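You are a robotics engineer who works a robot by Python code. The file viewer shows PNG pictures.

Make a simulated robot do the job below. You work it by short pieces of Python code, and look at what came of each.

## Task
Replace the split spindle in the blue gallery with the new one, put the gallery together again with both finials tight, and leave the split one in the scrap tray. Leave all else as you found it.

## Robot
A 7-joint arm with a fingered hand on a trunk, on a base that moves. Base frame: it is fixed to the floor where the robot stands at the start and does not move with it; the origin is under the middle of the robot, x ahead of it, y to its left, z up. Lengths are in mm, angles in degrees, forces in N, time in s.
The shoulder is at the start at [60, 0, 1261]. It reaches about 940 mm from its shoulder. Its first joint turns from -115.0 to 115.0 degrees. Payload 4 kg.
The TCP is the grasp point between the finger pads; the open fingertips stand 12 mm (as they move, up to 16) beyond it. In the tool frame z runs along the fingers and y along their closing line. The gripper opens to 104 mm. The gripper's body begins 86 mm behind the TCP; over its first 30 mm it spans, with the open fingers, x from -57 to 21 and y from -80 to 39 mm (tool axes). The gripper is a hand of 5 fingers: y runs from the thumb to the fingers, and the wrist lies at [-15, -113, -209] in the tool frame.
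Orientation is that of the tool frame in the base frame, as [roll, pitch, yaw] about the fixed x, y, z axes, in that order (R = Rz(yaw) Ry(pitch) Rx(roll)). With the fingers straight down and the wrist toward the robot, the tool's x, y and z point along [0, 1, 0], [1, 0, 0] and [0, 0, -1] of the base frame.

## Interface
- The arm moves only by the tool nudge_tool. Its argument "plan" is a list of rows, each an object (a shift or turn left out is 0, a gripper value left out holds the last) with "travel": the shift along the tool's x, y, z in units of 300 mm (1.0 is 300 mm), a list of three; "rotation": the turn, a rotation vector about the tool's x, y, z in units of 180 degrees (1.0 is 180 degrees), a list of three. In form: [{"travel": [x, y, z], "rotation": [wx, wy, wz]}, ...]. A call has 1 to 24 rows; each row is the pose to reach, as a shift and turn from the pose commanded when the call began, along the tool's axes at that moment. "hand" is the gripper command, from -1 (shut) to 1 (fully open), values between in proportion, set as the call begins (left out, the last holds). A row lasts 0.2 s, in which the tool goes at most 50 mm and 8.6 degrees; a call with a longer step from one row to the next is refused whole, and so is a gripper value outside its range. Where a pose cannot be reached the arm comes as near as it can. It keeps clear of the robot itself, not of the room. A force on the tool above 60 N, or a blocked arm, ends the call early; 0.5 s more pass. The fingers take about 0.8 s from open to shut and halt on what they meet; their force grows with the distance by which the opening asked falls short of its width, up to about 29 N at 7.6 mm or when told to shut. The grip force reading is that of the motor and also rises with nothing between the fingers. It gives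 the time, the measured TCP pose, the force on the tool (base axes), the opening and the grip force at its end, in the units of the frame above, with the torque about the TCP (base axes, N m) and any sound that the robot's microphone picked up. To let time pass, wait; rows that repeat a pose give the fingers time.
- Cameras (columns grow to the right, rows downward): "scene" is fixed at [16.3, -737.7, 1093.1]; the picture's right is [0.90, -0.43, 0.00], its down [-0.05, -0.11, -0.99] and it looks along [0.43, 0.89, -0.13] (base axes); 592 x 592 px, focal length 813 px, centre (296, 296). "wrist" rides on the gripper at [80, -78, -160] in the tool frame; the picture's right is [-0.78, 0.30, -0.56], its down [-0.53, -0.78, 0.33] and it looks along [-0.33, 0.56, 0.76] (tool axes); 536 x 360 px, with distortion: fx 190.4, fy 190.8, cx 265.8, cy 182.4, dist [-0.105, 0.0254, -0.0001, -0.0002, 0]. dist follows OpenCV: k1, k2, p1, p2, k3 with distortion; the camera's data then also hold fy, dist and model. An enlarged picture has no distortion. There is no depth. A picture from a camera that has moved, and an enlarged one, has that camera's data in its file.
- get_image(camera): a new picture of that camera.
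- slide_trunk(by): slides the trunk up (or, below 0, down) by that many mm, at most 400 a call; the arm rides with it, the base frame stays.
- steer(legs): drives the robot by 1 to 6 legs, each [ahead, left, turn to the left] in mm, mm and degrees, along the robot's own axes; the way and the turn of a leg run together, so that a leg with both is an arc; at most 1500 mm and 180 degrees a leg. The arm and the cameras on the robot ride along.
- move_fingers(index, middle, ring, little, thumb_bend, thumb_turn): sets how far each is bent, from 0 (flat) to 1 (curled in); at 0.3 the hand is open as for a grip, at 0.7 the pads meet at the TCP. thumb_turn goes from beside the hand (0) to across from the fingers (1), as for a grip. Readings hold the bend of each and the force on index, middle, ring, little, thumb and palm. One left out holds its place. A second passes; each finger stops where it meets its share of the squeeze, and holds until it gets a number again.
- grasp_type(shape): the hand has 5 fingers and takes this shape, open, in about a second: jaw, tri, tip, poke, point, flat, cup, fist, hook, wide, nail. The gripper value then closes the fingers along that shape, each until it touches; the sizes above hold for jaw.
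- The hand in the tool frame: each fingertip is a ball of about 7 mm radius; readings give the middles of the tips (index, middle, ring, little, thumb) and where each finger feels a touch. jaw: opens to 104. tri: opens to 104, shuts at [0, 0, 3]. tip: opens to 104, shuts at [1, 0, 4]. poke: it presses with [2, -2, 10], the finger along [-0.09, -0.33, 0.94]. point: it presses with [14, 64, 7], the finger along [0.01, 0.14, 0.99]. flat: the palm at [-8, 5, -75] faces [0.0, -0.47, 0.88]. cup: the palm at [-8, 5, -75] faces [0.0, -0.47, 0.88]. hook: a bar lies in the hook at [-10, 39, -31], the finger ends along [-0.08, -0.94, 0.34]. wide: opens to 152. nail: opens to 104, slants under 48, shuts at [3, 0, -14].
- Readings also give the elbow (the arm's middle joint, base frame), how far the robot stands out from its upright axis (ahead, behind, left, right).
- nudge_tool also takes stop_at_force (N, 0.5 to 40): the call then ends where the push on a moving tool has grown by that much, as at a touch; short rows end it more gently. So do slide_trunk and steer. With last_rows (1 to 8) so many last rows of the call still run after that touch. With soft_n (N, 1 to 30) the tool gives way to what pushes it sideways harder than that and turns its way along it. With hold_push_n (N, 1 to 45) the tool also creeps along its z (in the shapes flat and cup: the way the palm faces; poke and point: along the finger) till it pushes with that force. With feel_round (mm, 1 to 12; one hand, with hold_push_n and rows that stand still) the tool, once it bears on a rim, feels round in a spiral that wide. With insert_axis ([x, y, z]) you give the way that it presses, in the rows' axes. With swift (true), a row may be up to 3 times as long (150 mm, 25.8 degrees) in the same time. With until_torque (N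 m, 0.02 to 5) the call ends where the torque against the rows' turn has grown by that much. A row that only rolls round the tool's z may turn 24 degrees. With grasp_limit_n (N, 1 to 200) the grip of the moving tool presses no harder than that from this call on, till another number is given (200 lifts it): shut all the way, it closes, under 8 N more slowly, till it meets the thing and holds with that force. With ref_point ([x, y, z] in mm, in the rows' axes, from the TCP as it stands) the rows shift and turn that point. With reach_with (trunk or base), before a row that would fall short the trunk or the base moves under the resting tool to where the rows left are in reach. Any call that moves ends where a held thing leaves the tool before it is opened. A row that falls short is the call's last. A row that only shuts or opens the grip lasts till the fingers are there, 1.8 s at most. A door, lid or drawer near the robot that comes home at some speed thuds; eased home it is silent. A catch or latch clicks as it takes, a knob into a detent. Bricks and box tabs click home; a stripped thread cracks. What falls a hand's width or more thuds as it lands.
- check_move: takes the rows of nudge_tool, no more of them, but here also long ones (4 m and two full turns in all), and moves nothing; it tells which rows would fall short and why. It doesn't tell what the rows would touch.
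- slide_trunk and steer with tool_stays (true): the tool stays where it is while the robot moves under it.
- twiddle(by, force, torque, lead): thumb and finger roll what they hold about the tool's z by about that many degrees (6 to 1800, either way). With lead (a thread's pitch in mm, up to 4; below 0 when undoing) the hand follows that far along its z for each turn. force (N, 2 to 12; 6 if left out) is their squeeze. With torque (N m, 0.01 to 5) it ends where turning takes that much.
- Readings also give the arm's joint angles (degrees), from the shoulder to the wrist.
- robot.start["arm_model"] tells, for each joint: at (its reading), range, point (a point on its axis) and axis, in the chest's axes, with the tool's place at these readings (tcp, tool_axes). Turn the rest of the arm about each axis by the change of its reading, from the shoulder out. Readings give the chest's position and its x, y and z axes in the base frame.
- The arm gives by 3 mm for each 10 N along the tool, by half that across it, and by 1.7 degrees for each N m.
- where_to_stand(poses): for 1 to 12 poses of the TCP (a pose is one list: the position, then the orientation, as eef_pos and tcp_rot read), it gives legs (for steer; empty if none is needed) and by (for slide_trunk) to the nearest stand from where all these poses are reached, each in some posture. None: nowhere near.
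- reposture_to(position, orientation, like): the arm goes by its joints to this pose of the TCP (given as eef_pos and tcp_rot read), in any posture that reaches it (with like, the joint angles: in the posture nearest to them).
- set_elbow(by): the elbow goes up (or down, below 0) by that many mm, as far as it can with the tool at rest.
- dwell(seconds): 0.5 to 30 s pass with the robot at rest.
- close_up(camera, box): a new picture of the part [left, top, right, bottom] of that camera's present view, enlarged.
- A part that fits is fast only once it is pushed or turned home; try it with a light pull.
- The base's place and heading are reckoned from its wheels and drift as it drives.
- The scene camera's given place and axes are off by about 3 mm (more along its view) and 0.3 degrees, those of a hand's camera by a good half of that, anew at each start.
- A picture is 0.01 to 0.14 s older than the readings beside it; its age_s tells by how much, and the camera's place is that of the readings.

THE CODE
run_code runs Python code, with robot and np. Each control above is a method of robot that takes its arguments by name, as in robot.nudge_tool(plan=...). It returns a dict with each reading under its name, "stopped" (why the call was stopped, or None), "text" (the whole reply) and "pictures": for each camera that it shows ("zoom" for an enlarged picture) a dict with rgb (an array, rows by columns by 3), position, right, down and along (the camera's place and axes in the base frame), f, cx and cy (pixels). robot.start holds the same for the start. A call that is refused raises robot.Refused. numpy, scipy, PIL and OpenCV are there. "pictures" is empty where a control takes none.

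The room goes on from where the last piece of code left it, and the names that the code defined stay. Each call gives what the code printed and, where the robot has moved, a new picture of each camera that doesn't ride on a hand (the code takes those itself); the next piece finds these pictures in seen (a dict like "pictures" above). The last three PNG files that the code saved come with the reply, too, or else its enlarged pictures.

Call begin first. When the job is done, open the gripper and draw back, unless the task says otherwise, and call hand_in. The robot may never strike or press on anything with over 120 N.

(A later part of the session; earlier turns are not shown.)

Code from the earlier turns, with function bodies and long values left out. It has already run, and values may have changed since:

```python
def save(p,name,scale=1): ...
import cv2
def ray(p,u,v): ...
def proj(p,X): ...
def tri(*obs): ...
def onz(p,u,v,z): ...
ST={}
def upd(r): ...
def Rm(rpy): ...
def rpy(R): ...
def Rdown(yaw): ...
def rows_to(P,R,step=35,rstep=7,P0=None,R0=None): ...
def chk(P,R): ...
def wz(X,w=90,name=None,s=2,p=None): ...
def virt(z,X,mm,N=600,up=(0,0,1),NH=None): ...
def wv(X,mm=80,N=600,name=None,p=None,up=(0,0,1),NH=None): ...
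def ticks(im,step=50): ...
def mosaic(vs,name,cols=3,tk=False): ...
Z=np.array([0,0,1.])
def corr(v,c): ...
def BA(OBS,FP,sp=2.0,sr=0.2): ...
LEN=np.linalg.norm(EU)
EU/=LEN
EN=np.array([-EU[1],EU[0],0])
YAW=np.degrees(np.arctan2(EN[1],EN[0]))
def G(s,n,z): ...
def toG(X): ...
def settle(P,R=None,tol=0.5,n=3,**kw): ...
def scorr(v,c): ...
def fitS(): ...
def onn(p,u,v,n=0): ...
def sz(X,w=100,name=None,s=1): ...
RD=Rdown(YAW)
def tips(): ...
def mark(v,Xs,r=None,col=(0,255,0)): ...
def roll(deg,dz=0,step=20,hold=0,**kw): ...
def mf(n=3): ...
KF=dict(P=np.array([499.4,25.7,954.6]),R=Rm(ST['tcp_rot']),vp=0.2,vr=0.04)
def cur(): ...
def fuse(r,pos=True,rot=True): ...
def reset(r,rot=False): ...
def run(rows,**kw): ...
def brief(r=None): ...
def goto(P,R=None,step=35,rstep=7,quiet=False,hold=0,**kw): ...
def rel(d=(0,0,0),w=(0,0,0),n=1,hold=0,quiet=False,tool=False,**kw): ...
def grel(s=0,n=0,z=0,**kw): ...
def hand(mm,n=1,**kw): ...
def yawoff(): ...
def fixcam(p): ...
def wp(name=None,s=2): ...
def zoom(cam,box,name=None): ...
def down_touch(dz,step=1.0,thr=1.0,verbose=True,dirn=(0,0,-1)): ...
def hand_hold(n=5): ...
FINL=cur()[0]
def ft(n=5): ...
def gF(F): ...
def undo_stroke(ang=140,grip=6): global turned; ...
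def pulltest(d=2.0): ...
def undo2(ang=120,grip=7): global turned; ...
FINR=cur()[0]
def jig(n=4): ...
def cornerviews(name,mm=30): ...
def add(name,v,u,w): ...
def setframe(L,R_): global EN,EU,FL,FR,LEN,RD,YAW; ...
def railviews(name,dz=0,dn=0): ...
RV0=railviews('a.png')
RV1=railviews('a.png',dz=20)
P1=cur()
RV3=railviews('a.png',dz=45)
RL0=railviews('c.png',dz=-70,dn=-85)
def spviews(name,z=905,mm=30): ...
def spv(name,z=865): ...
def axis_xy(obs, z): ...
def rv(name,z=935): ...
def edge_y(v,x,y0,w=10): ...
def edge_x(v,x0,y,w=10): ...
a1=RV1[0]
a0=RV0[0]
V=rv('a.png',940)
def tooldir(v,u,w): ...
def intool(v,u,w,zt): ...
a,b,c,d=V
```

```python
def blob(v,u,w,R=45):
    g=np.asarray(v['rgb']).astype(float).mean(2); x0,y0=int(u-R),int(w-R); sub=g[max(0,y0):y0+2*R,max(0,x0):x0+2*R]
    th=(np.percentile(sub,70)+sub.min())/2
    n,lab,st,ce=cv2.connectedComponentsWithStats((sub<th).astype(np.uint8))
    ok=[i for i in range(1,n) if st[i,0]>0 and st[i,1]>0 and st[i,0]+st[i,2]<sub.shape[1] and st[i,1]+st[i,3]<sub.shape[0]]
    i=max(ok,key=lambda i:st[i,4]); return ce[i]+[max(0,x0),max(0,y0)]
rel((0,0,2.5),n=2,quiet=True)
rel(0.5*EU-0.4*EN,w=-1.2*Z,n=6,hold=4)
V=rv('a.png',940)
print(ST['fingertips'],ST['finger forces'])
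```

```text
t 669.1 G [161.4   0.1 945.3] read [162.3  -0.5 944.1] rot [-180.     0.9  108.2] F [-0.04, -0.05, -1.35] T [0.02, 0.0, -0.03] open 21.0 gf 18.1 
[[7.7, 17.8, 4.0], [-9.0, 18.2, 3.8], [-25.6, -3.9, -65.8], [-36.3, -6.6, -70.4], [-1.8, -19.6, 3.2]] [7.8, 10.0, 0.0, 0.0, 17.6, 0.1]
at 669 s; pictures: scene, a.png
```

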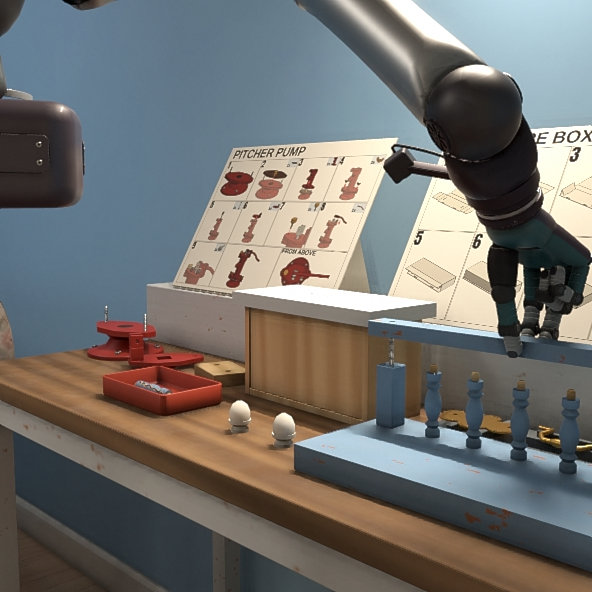

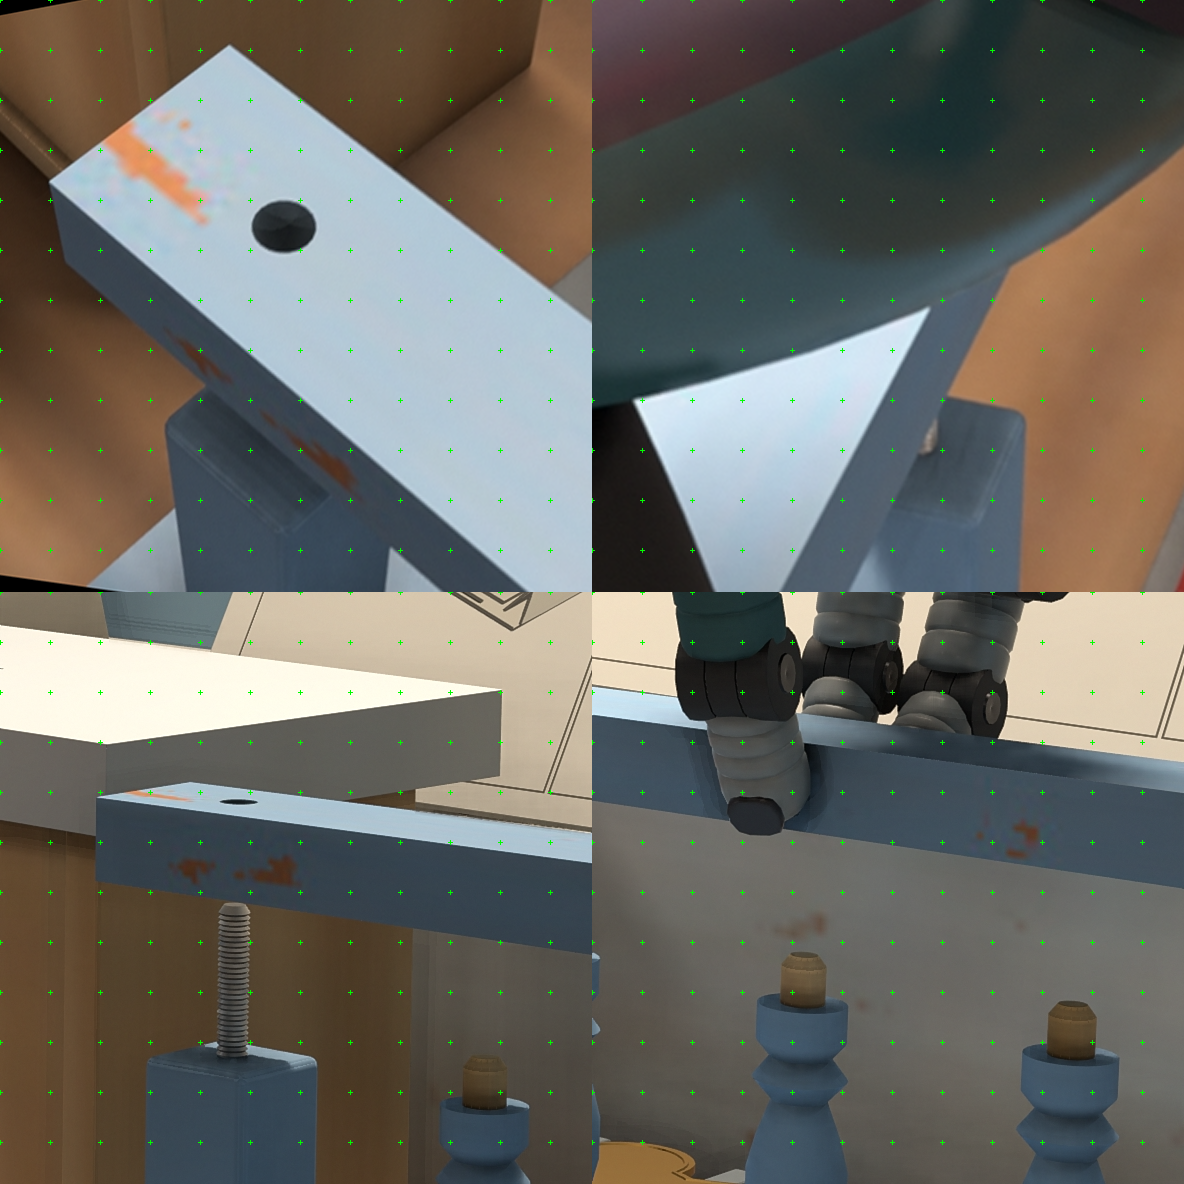

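```python
a,b,c,d=V
hw=blob(a,284,226); hs=blob(c,238,210,28); print(hw,hs)
H=toG(tri((a,*hw),(c,*hs))[0]); print('hole 3d',H,'tool',intool(a,*hw,-3))
eL=onn(c,130,edge_y(c,130,294),-14.5); eR=onn(d,570,edge_y(d,570,293),-14.5); print(eL,eR)
zl=913.1+eL[2]-896.1; zr=913.1+eR[2]-897.3; z280=zr+(zr-zl)/250*45; print(zl,zr,z280)
print('hole',toG(onz(a,*hw,zl+0.2)),'left post',toG(onz(a,164,428,896.5)),toG(onz(a,286,537,896.5)))
print('post corners',toG(onz(b,387,523,897)),toG(onz(b,432,414,897)))
print(toG(onz(b,edge_x(b,326,330),330,z280)),toG(onz(b,edge_x(b,207,560),560,zr)))
```

```text
[283.4 226.4] [238.5 209.5]
hole 3d [ -0.   -0.9 945.1] tool [161.7  -3.2  -3. ]
[-13.8 -14.5 928.9] [236.7 -14.5 932.5]
945.8653238019612 948.3217295514926 948.7638825864083
hole [ -0.2  -1.8 946.1] left post [-12.7 -12.3 896.5] [ 10.2 -12.1 896.5]
post corners [310.9 -13.2 897. ] [333.1 -12.5 897. ]
[279.6 -15.1 948.8] [243.5 -15.1 948.3]
at 669 s; pictures: none, as the robot has not moved
```

```python
grel(-0.6,0,0,rows=2,quiet=True)
F0,T0=ft(5)
def lower(n,step=1.0,fz=1.2):
    for i in range(n):
        r=rel((0,0,-step),n=2,hold=3,quiet=True); F=gF(np.array(r['mean force'])-F0); T=gF(np.array(r['ft_torque'])-T0)
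        print(toG(KF['P']),F,T.round(2).tolist())
        if F[2]>fz or np.hypot(F[0],F[1])>2.5: return False
    return True
lower(12,1.0,0.9)
V=rv('a.png',932)
```

```text
[160.8   0.1 944.3] [-0.1 -0.2 -0.1] [-0.01, -0.02, -0.04]
[160.8   0.1 943.3] [ 0.  -0.   0.3] [-0.0, -0.04, -0.01]
[160.8   0.1 942.3] [ 0.1 -0.1 -0.2] [-0.0, 0.02, -0.01]
[160.8   0.1 941.3] [ 0.2 -0.2 -0.1] [-0.03, -0.03, 0.01]
[160.8   0.1 940.3] [ 0.   0.1 -0.5] [-0.01, -0.02, 0.01]
[160.8   0.1 939.3] [-0.  -0.2  0. ] [-0.02, -0.03, 0.01]
[160.8   0.1 938.3] [ 0.2 -0.1  0.1] [-0.02, -0.01, -0.03]
[160.8   0.1 937.3] [ 0.1 -0.3 -0.3] [-0.02, 0.03, -0.04]
[160.8   0.1 936.3] [-0.  -0.   0.2] [0.01, 0.03, -0.01]
[160.8   0.1 935.3] [-0.1  0.1 -0.1] [0.02, 0.02, 0.01]
[160.8   0.1 934.3] [0.2 0.1 0. ] [-0.01, 0.05, 0.05]
[160.8   0.1 933.3] [-0.   0.2 -0. ] [0.01, -0.01, 0.0]
at 686 s; pictures: scene, a.png
```

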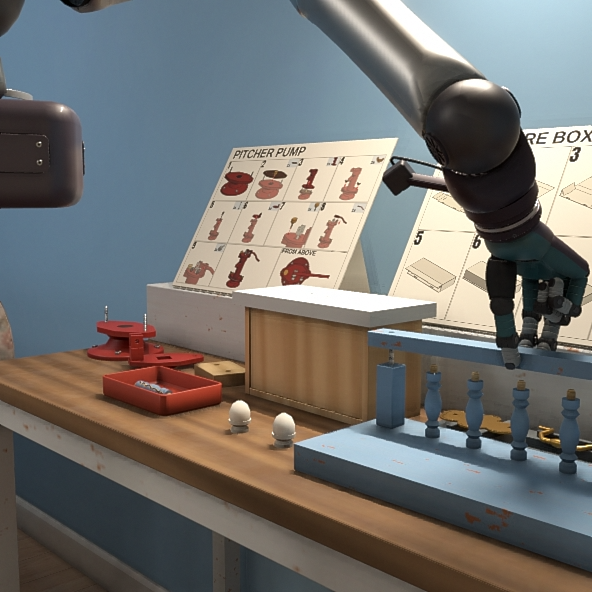

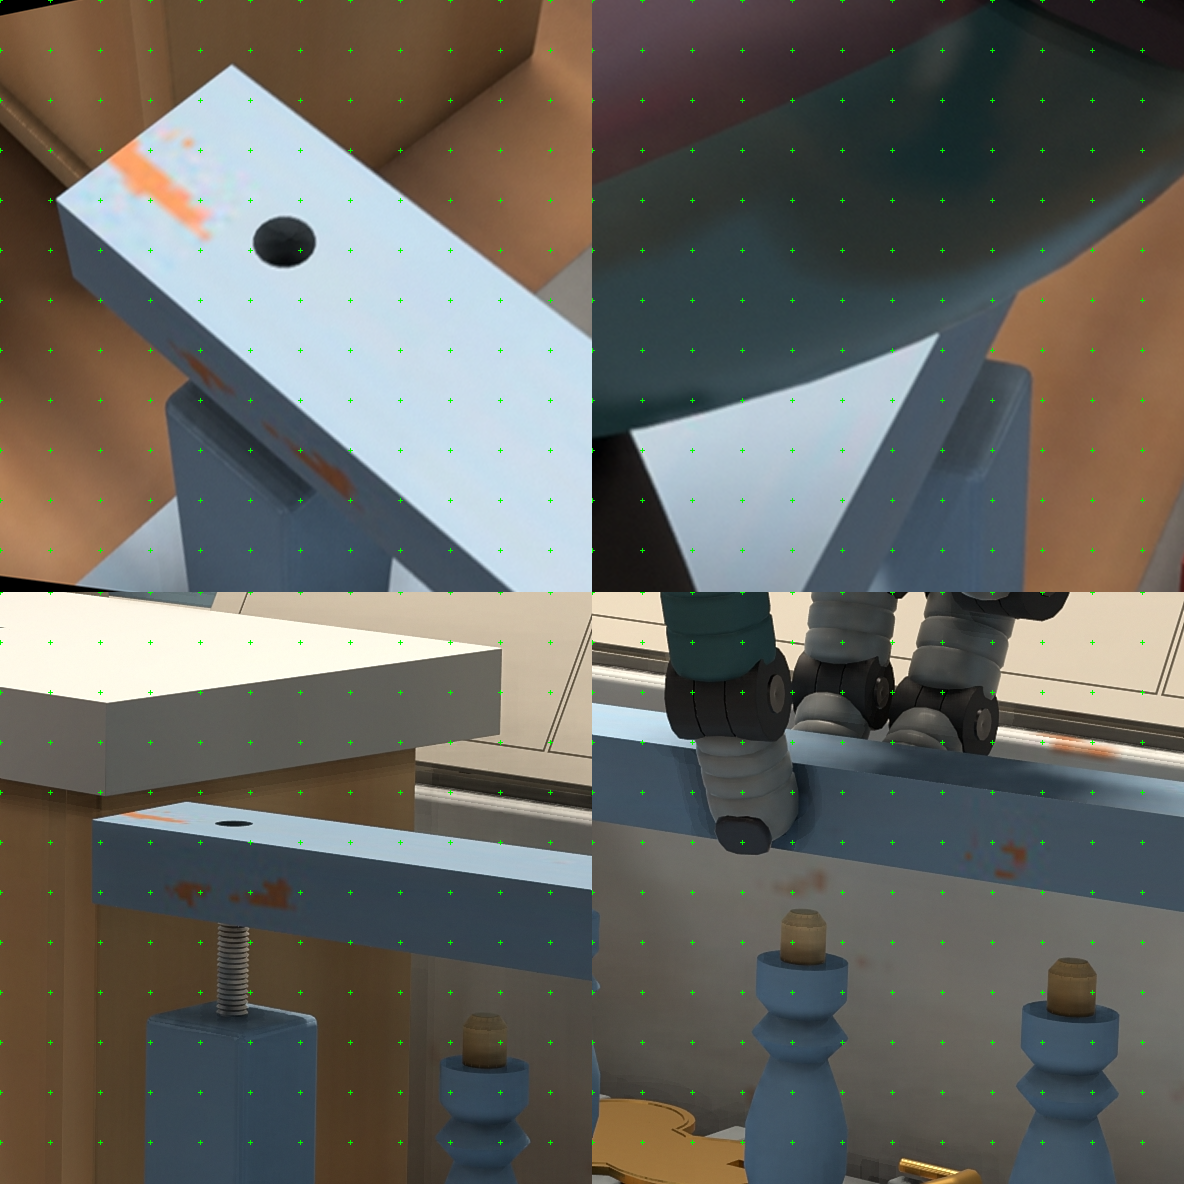

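```python
a,b,c,d=V
eL=onn(c,130,edge_y(c,130,316),-14.5); eR=onn(d,570,edge_y(d,570,317),-14.5); print(eL,eR)
pit=np.degrees(((eR[2]-897.3)-(eL[2]-896.1))/250); print('pitch',pit)
rel((0,0,-3),w=pit*EN,n=5,hold=3)
ok=lower(6,1.5,0.9)
if ok: ok=lower(13,1.0,1.8)
c=sz(G(50,0,885),150); d=sz(G(180,0,880),150)
mosaic([c,d],'a.png',2)
```

```text
[-13.6 -14.5 916.5] [237.3 -14.5 921.3]
pitch 0.8201734115474916
t 687.3 G [160.8   0.1 930.2] read [160.5   0.4 929.6] rot [-180.     0.   108.2] F [0.27, 0.09, -0.94] T [0.0, 0.02, 0.03] open 20.2 gf 17.9 
[160.9   0.2 928.7] [-0.5  0.1  0.2] [-0.02, 0.02, 0.01]
[160.9   0.3 927.4] [ 0.3 -0.1 -0.2] [0.01, 0.01, 0.02]
[161.    0.2 925.9] [-0.   0.9  0.8] [-0.01, -0.03, 0.03]
[161.    0.2 924.4] [-0.3  0.5  0. ] [-0.02, -0.05, -0.02]
[161.    0.3 922.8] [0.1 0.1 0.3] [-0.02, 0.04, -0.06]
[161.    0.3 921.3] [-0.1 -0.1 -0.1] [-0.03, -0.01, -0.03]
[161.    0.3 920.3] [ 0.  -0.1 -0. ] [-0.02, -0.01, -0.05]
[161.    0.3 919.3] [0.4 0.4 0.2] [-0.02, -0.0, 0.01]
[161.    0.3 918.3] [-0.  -0.2  0.3] [-0.01, 0.01, 0.0]
[161.    0.3 917.3] [-0.2 -0.3 -0.1] [-0.01, -0.02, 0.01]
[161.    0.3 916.3] [ 0.3 -0.  -0.1] [0.01, 0.03, -0.01]
[161.    0.3 915.3] [ 0.1  0.1 -0.2] [0.01, -0.0, 0.01]
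[161.    0.3 914.3] [ 0.2  0.3 -0.1] [-0.03, 0.0, 0.08]
[161.    0.3 913.3] [ 0.2  0.4 -0.2] [0.01, 0.01, 0.05]
[161.    0.3 912.3] [0.2 0.3 0.3] [0.04, -0.01, -0.01]
[161.    0.3 911.3] [-0.2 -0.2 -0. ] [-0.0, -0.01, -0.01]
[161.    0.3 910.3] [-0.2  0.3  0. ] [-0.02, 0.01, 0.0]
[161.    0.3 909.3] [0.8 0.7 2.1] [0.05, -0.04, 0.01]
at 708 s; pictures: scene, a.png
```

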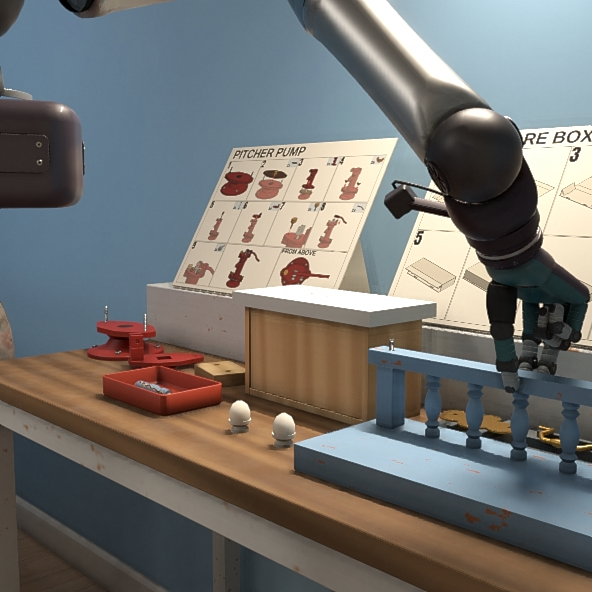

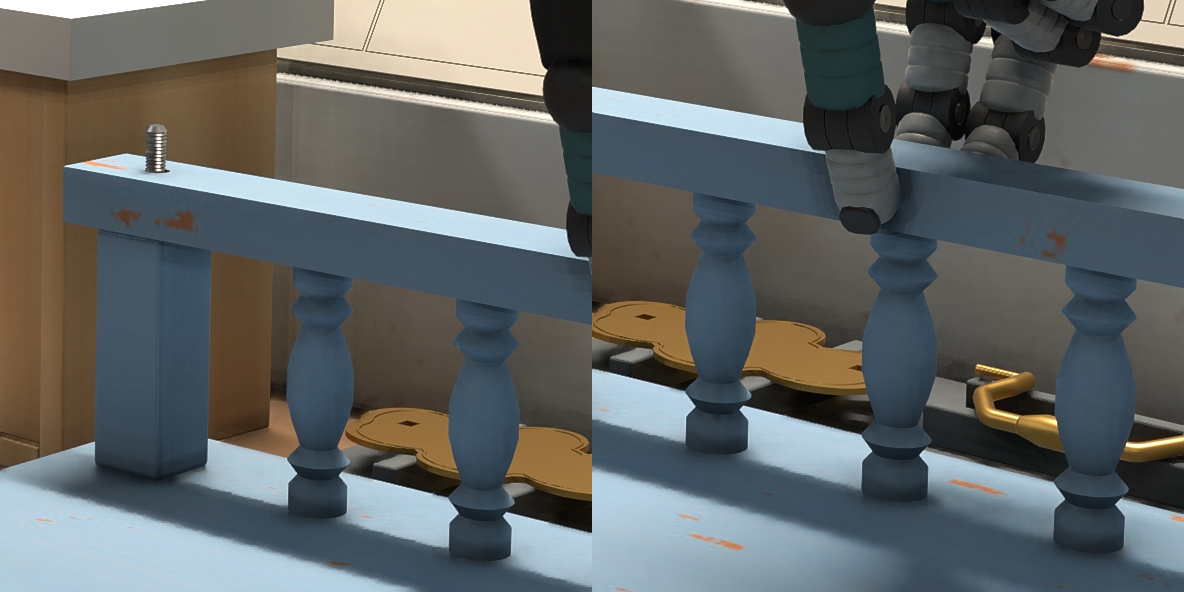

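```python
rel((0,0,-0.5),hold=2)
hand(33,2); hand(46,2)
goto(G(LEN/2,0,975),RD,step=12,quiet=True)
c=sz(G(15,0,910),100); d=sz(G(190,0,895),130)
for now,ref,x,y in((c,RV0[2],120,355),(d,RV0[3],570,339)): print(edge_y(now,x,y),edge_y(ref,x,y))
goto(G(330,-70,960),Rdown(YAW+20),step=20,quiet=True); jig(2)
p=wp(); e_=wv(G(295,0,885),130,592,p=p); f_=wv(G(LEN,0,915),50,592,p=p)
mosaic([c,RV0[2],e_,f_],'a.png',2)
```

```text
t 708.2 G [161.    0.3 908.8] read [161.4   0.5 910.5] rot [180.    0.1 108.2] F [0.96, -0.65, 1.77] T [-0.01, -0.02, -0.02] open 21.0 gf 18.0 
355.69975190940426 355.5561321508495
341.7566069603257 341.2667822233754
at 717 s; pictures: scene, a.png
```

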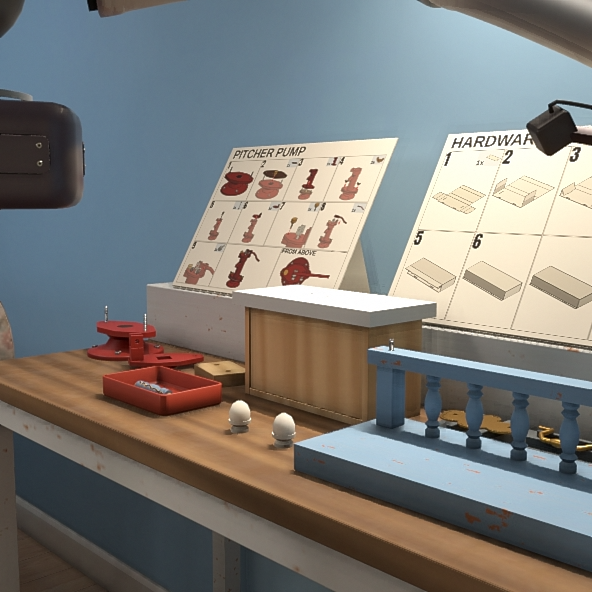

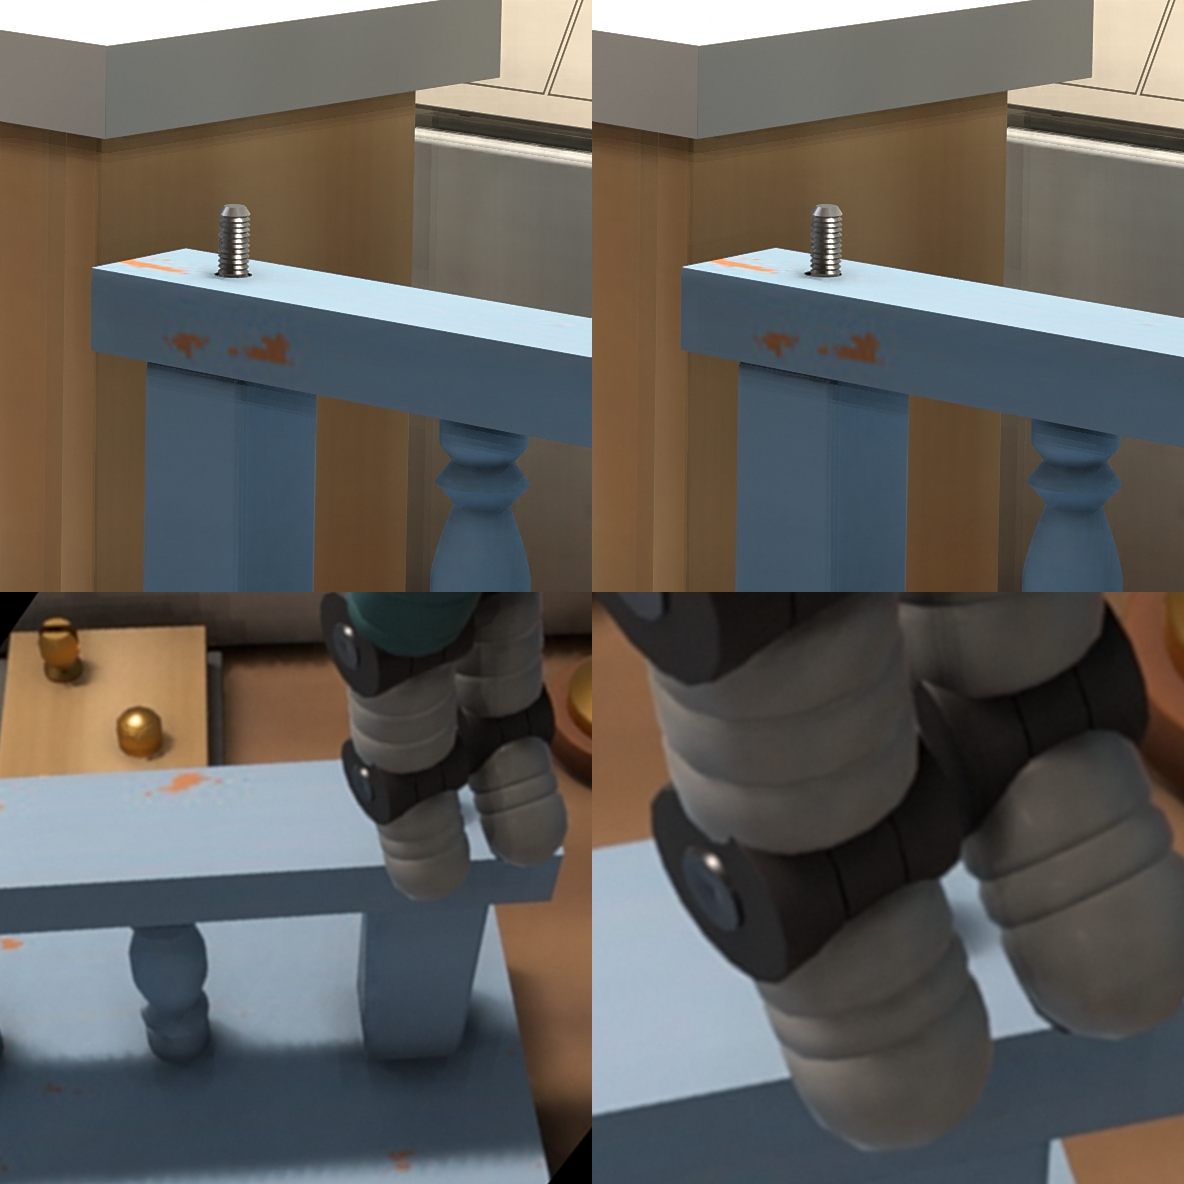

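```python
print(toG(FINL),toG(FINR))
goto(G(330,-70,990),RD,quiet=True)
goto(FINL*[1,1,0]+[0,0,990],RD,step=30,quiet=True)
goto(FINL*[1,1,0]+[0,0,885],Rdown(YAW+25),step=20,quiet=True); jig(4)
p=wp(); u1=wv(FINL+[0,0,10],50,400,p=p); u2=wv(FINR+[0,0,10],50,400,p=p)
goto(FINL*[1,1,0]+[0,0,885],Rdown(YAW-25),step=20,quiet=True); jig(4)
p=wp(); u3=wv(FINL+[0,0,10],50,400,p=p); u4=wv(FINR+[0,0,10],50,400,p=p)
mosaic([u1,u2,u3,u4],'a.png',2,True)
```

```text
[-94.1 -76.7 824.5] [-173.7  -74.8  824.5]
at 731 s; pictures: scene, a.png
```

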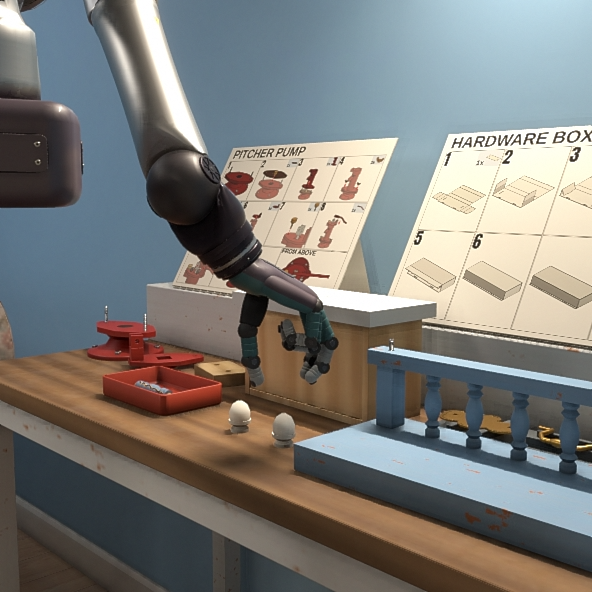

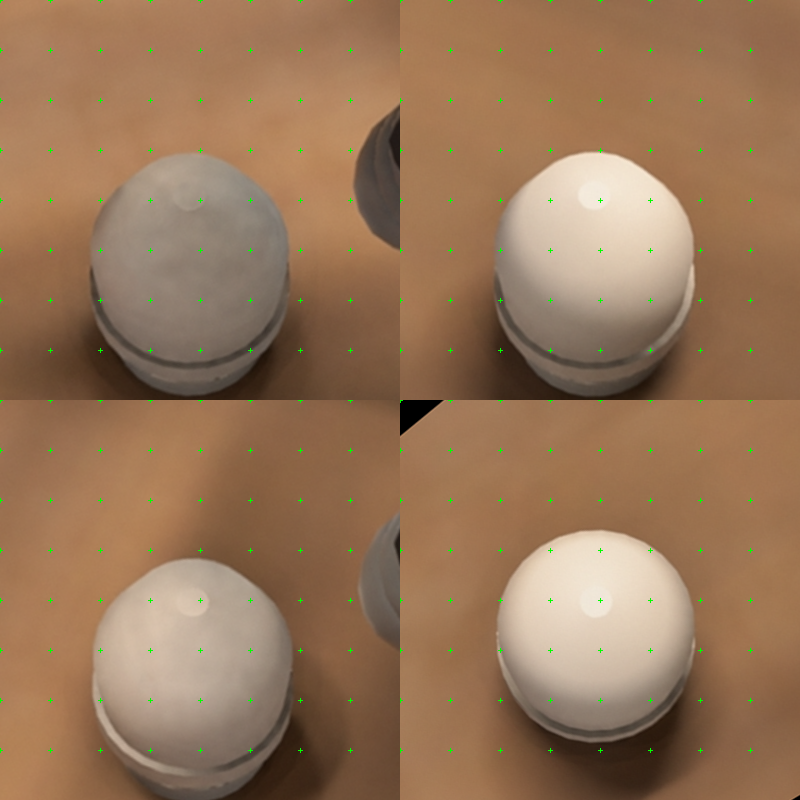

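```python
XL,e=tri((u1,189,196),(u3,192,202)); print(toG(XL),e)
XR,e=tri((u2,194.5,195),(u4,196,202)); print(toG(XR),e)
def pickfin(X):
    hand(44,1)
    goto(X*[1,1,0]+[0,0,865],RD,step=15,quiet=True); jig(2)
    goto(X*[1,1,0]+[0,0,824],RD,step=8,hold=2)
    r=hand(0,4,grasp_limit_n=8); print(r['fingertips'],r['touch'],r['opening'],r['finger forces'],r['mean force'])
    P=cur()[0]; a_=sz(P,90); b_=wv(P-[0,0,5],70,592)
    rel((0,0,15),n=3,hold=2)
    P=cur()[0]; c_=sz(P,90); d_=wv(P-[0,0,5],70,592)
    mosaic([a_,b_,c_,d_],'a.png',2); return a_,b_,c_,d_
PV=pickfin(XL)
```

```text
[-95.3 -76.2 835.5] [0.09719530672448312, 0.097195306724462]
[-174.3  -74.9  835.6] [0.01319857355281703, 0.01319857355278587]
t 736.3 G [-95.2 -76.1 824. ] read [-94.7 -76.1 824.4] rot [180.    0.  108.7] F [-0.15, 0.16, -0.12] T [0.03, -0.02, -0.02] open 43.4 gf 0.1 
[[7.7, 15.9, 4.1], [-8.3, 14.6, 4.1], [-24.7, -5.9, -64.3], [-36.9, -7.0, -69.3], [0.4, -18.4, 2.7]] [[8.0, 11.7, 4.1], [-6.5, 10.1, 3.8], None, None, [-0.2, -12.3, 2.3]] 17.1 [2.4, 4.1, 0.0, 0.0, 6.0, 0.0] [0.07, 0.11, 0.03]
t 739.8 G [-95.1 -76.2 838.8] read [-94.1 -77.  837.1] rot [180.    0.  108.7] F [-0.31, 0.28, 0.47] T [0.02, -0.01, 0.0] open 17.4 gf 7.4
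at 740 s; pictures: scene, a.png
```

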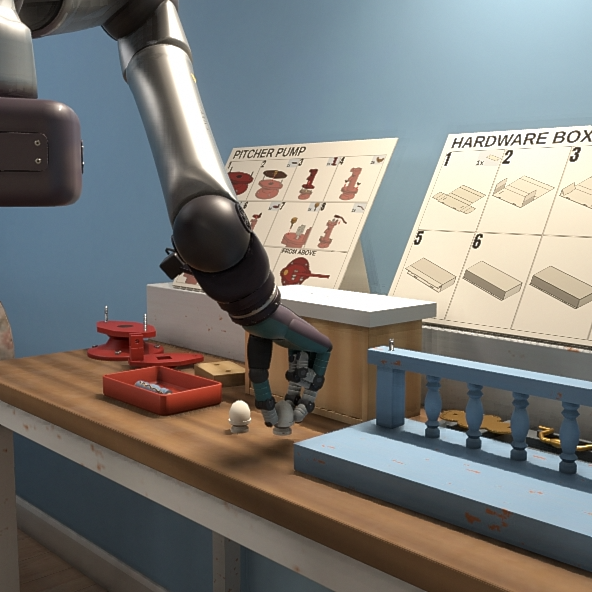

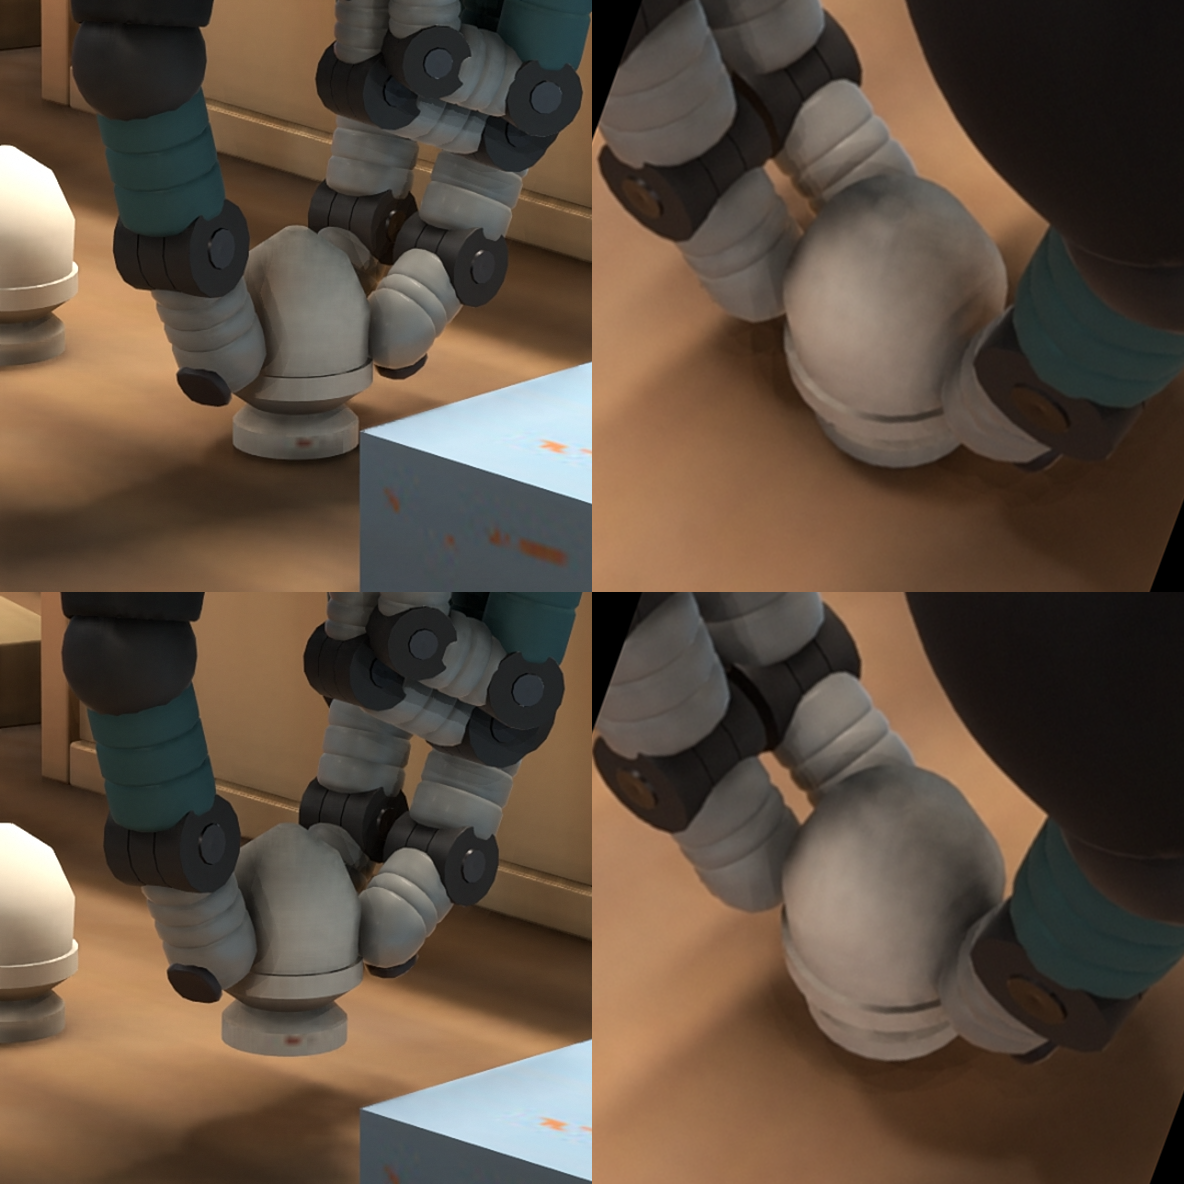

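```python
goto(XL*[1,1,0]+[0,0,1000],RD,step=20,quiet=True)
goto(G(0,0,1000),Rdown(YAW+60),step=20,quiet=True)
goto(G(0,0,975),Rdown(YAW+60),step=8); jig(4); hand_hold(3)
a_=sz(G(0,0,945),100); b_=wv(G(0,0,945),70,592)
mosaic([a_,b_],'a.png',2,True)
```

```text
t 745.8 G [ -0.    0.3 975.7] read [ -0.1   1.2 977.5] rot [180.    0.  168.7] F [0.6, 0.3, -0.2] T [0.01, -0.01, -0.01] open 17.2 gf 8.2
at 749 s; pictures: scene, a.png
```

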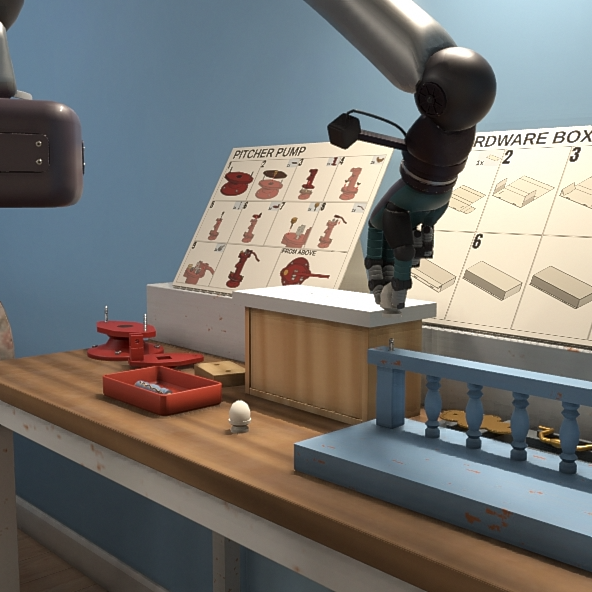

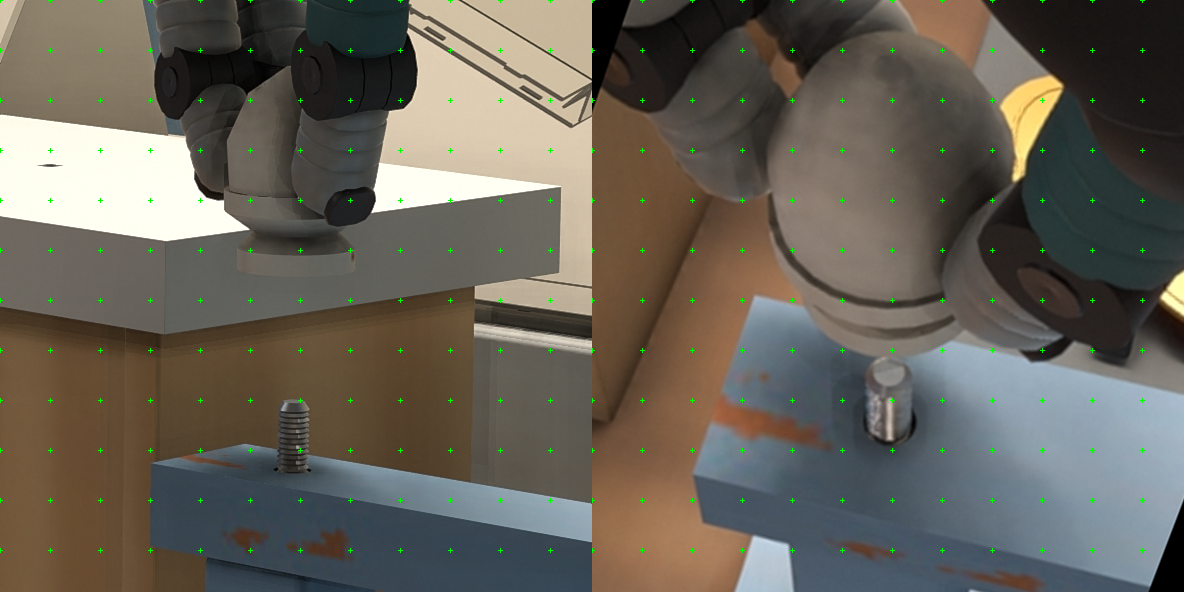

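```python
fo=axis_xy([(a_,296,265),(b_,892-592,290)],950); st=axis_xy([(a_,294,402),(b_,888.5-592,373)],926); print(fo,st)
dd=(st-fo)*0.7; grel(dd[0],dd[1],-20,rows=3,hold=2)
print(down_touch(17,1.0,1.2))
a_=sz(G(0,0,935),100); b_=wv(G(0,0,935),70,592)
mosaic([a_,b_],'a.png',2)
```

```text
[  0.8  -1.4 950. ] [  0.2  -0.4 926. ]
t 750.0 G [ -0.8   1.3 955.8] read [ -1.2   1.6 956.3] rot [-180.     0.1  168.6] F [-0.27, 0.49, -0.79] T [-0.03, 0.0, 0.01] open 16.5 gf 8.0 
[ -0.8   1.3 954.8] [0.04, -0.1, 0.03]
[ -0.8   1.3 953.8] [0.24, 0.06, 0.35]
[ -0.8   1.3 952.8] [0.14, -0.22, 0.07]
[ -0.8   1.3 951.8] [0.15, 0.11, -0.15]
[ -0.8   1.3 950.8] [-0.11, 0.06, 0.01]
[ -0.8   1.3 949.8] [0.2, -0.12, 0.02]
[ -0.8   1.3 948.8] [-0.11, -0.28, 0.57]
[ -0.8   1.3 947.8] [0.3, 0.01, 0.22]
[ -0.8   1.3 946.8] [0.0, -0.17, 0.19]
[ -0.8   1.3 945.8] [-0.32, 0.13, -0.14]
[ -0.8   1.3 944.8] [-0.05, -0.19, -0.26]
[ -0.8   1.3 943.8] [-0.33, -0.05, 0.22]
[ -0.8   1.3 942.8] [0.23, -0.07, 0.52]
[ -0.8   1.3 941.8] [-0.03, -0.36, -0.12]
[ -0.8   1.3 940.8] [0.87, -1.22, 0.84]
[ -0.8   1.3 939.8] [-0.11, -0.75, 2.24]
True
at 766 s; pictures: scene, a.png
```

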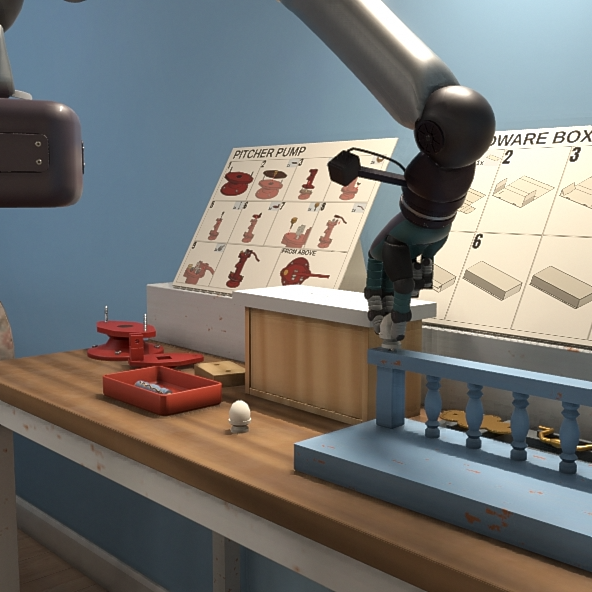

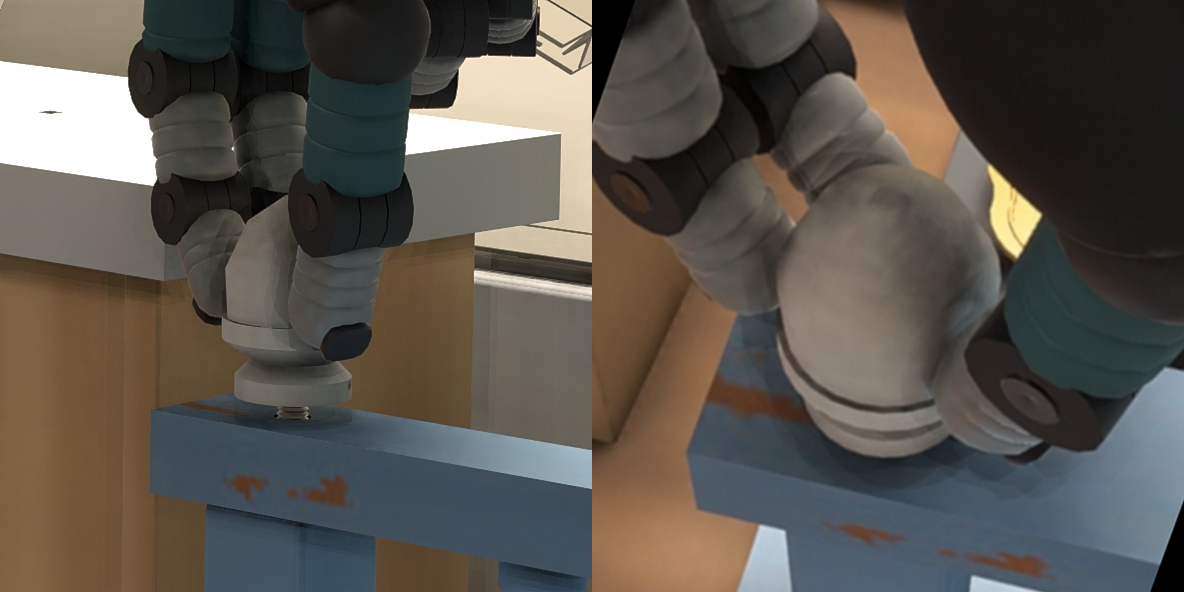

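```python
hand_hold(3); brief()
grel(0.3,-0.6,0,quiet=True)
on=0
def do_stroke(ang=120,parts=4,tmax=0.12):
    global on
    for i in range(parts):
        r=roll(ang/parts,dz=ang/parts/360,step=6,hold=3,quiet=True); on+=ang/parts
        print(int(on),round(yawoff()),toG(KF['P']),gF(np.array(r['mean force'])),'Tz',r['ft_torque'][2],'open',r['opening'],r['stopped'] or '')
        if r['stopped'] or abs(r['ft_torque'][2])>tmax: return False
    return True
do_stroke()
a_=sz(G(0,0,935),100); b_=wv(G(0,0,935),70,592)
mosaic([a_,b_],'a.png',2)
```

```text
t 766.9 G [ -0.8   1.3 939.8] read [ -1.5   1.2 939.7] rot [-180.     0.1  168.6] F [-0.77, -0.84, 1.81] T [-0.04, 0.01, 0.01] open 17.8 gf 7.8 
30 30 [ -0.5   0.7 939.7] [-0.3 -0.2  1.9] Tz 0.01 open 16.9 
60 0 [ -0.5   0.7 939.7] [ 0.3 -0.5  4.5] Tz -0.03 open 16.9 
90 -30 [ -0.5   0.7 939.6] [ 0.8 -0.8  3.6] Tz 0.02 open 16.9 
120 -60 [ -0.5   0.7 939.5] [ 0.1 -2.6  2.3] Tz 0.05 open 16.8
at 774 s; pictures: scene, a.png
```

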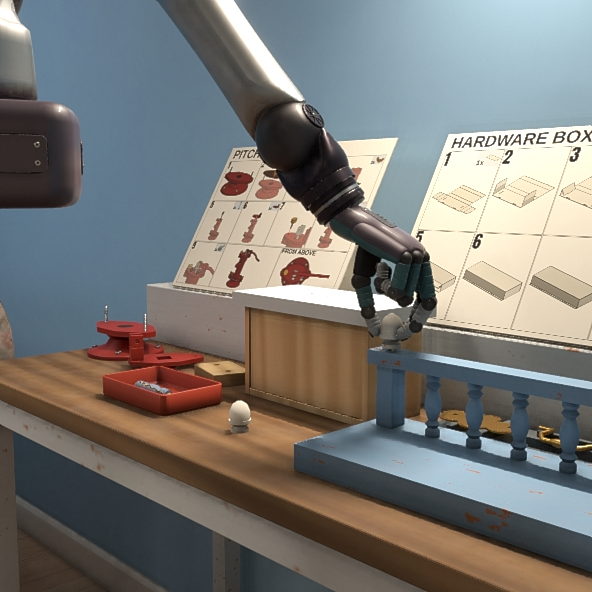

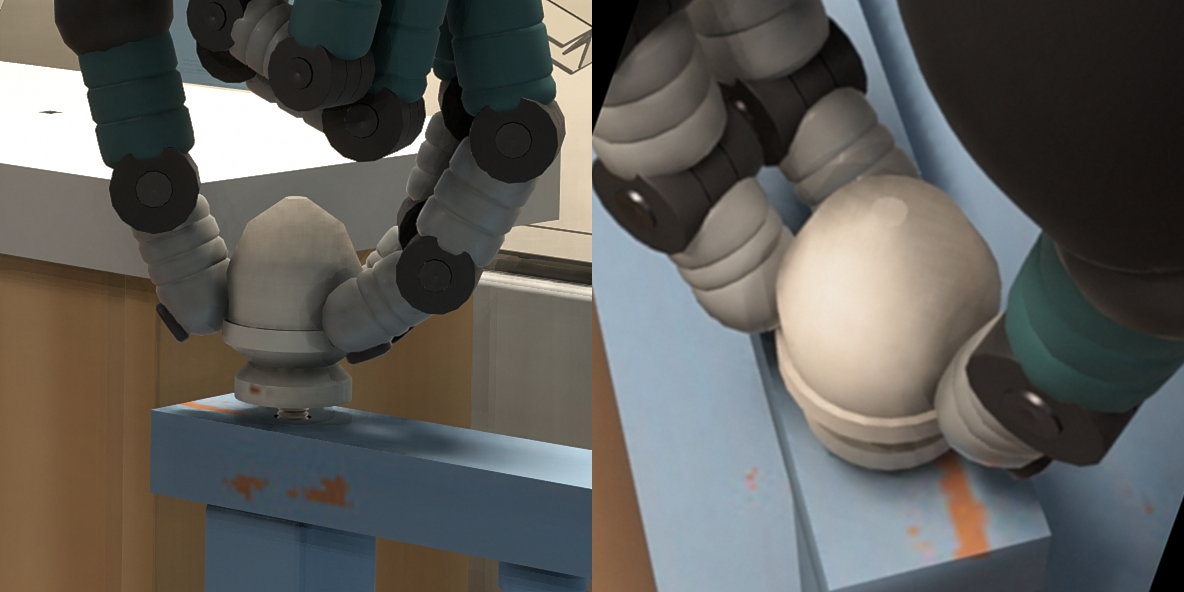

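```python
grel(0,-0.5,0.5,quiet=True)
def regrip(ang=120,grip=8):
    hand(37,1); roll(-ang,step=15,quiet=True)
    r=hand(0,3,grasp_limit_n=grip); return r
ims=[]
for k in range(3):
    regrip(); ok=do_stroke(120,2)
    ims.append(sz(G(0,0,935),100))
    if not ok: break
pulltest(1.5); rel((0,0,-1.5),quiet=True)
mosaic(ims,'a.png',3)
```

```text
180 0 [ -0.5   0.2 939.8] [-0.6 -2.2  0. ] Tz 0.01 open 17.4 
240 -60 [ -0.5   0.2 939.7] [-0.8 -2.3 -0. ] Tz 0.07 open 18.4 
300 0 [ -0.5   0.2 939.5] [-1.3 -2.4 -0.4] Tz 0.01 open 19.8 
360 -60 [ -0.5   0.2 939.3] [-2.3  1.3  0.1] Tz 0.01 open 17.7 
420 0 [ -0.5   0.2 939.2] [-0.9  0.1  0.2] Tz 0.02 open 19.1 
480 -60 [ -0.5   0.2 939. ] [-1.9  0.9 -0.1] Tz 0.04 open 19.0 
pull [-2.5  1.3  0. ] [-2.3  1.4 -3.8]
at 812 s; pictures: scene, a.png
```

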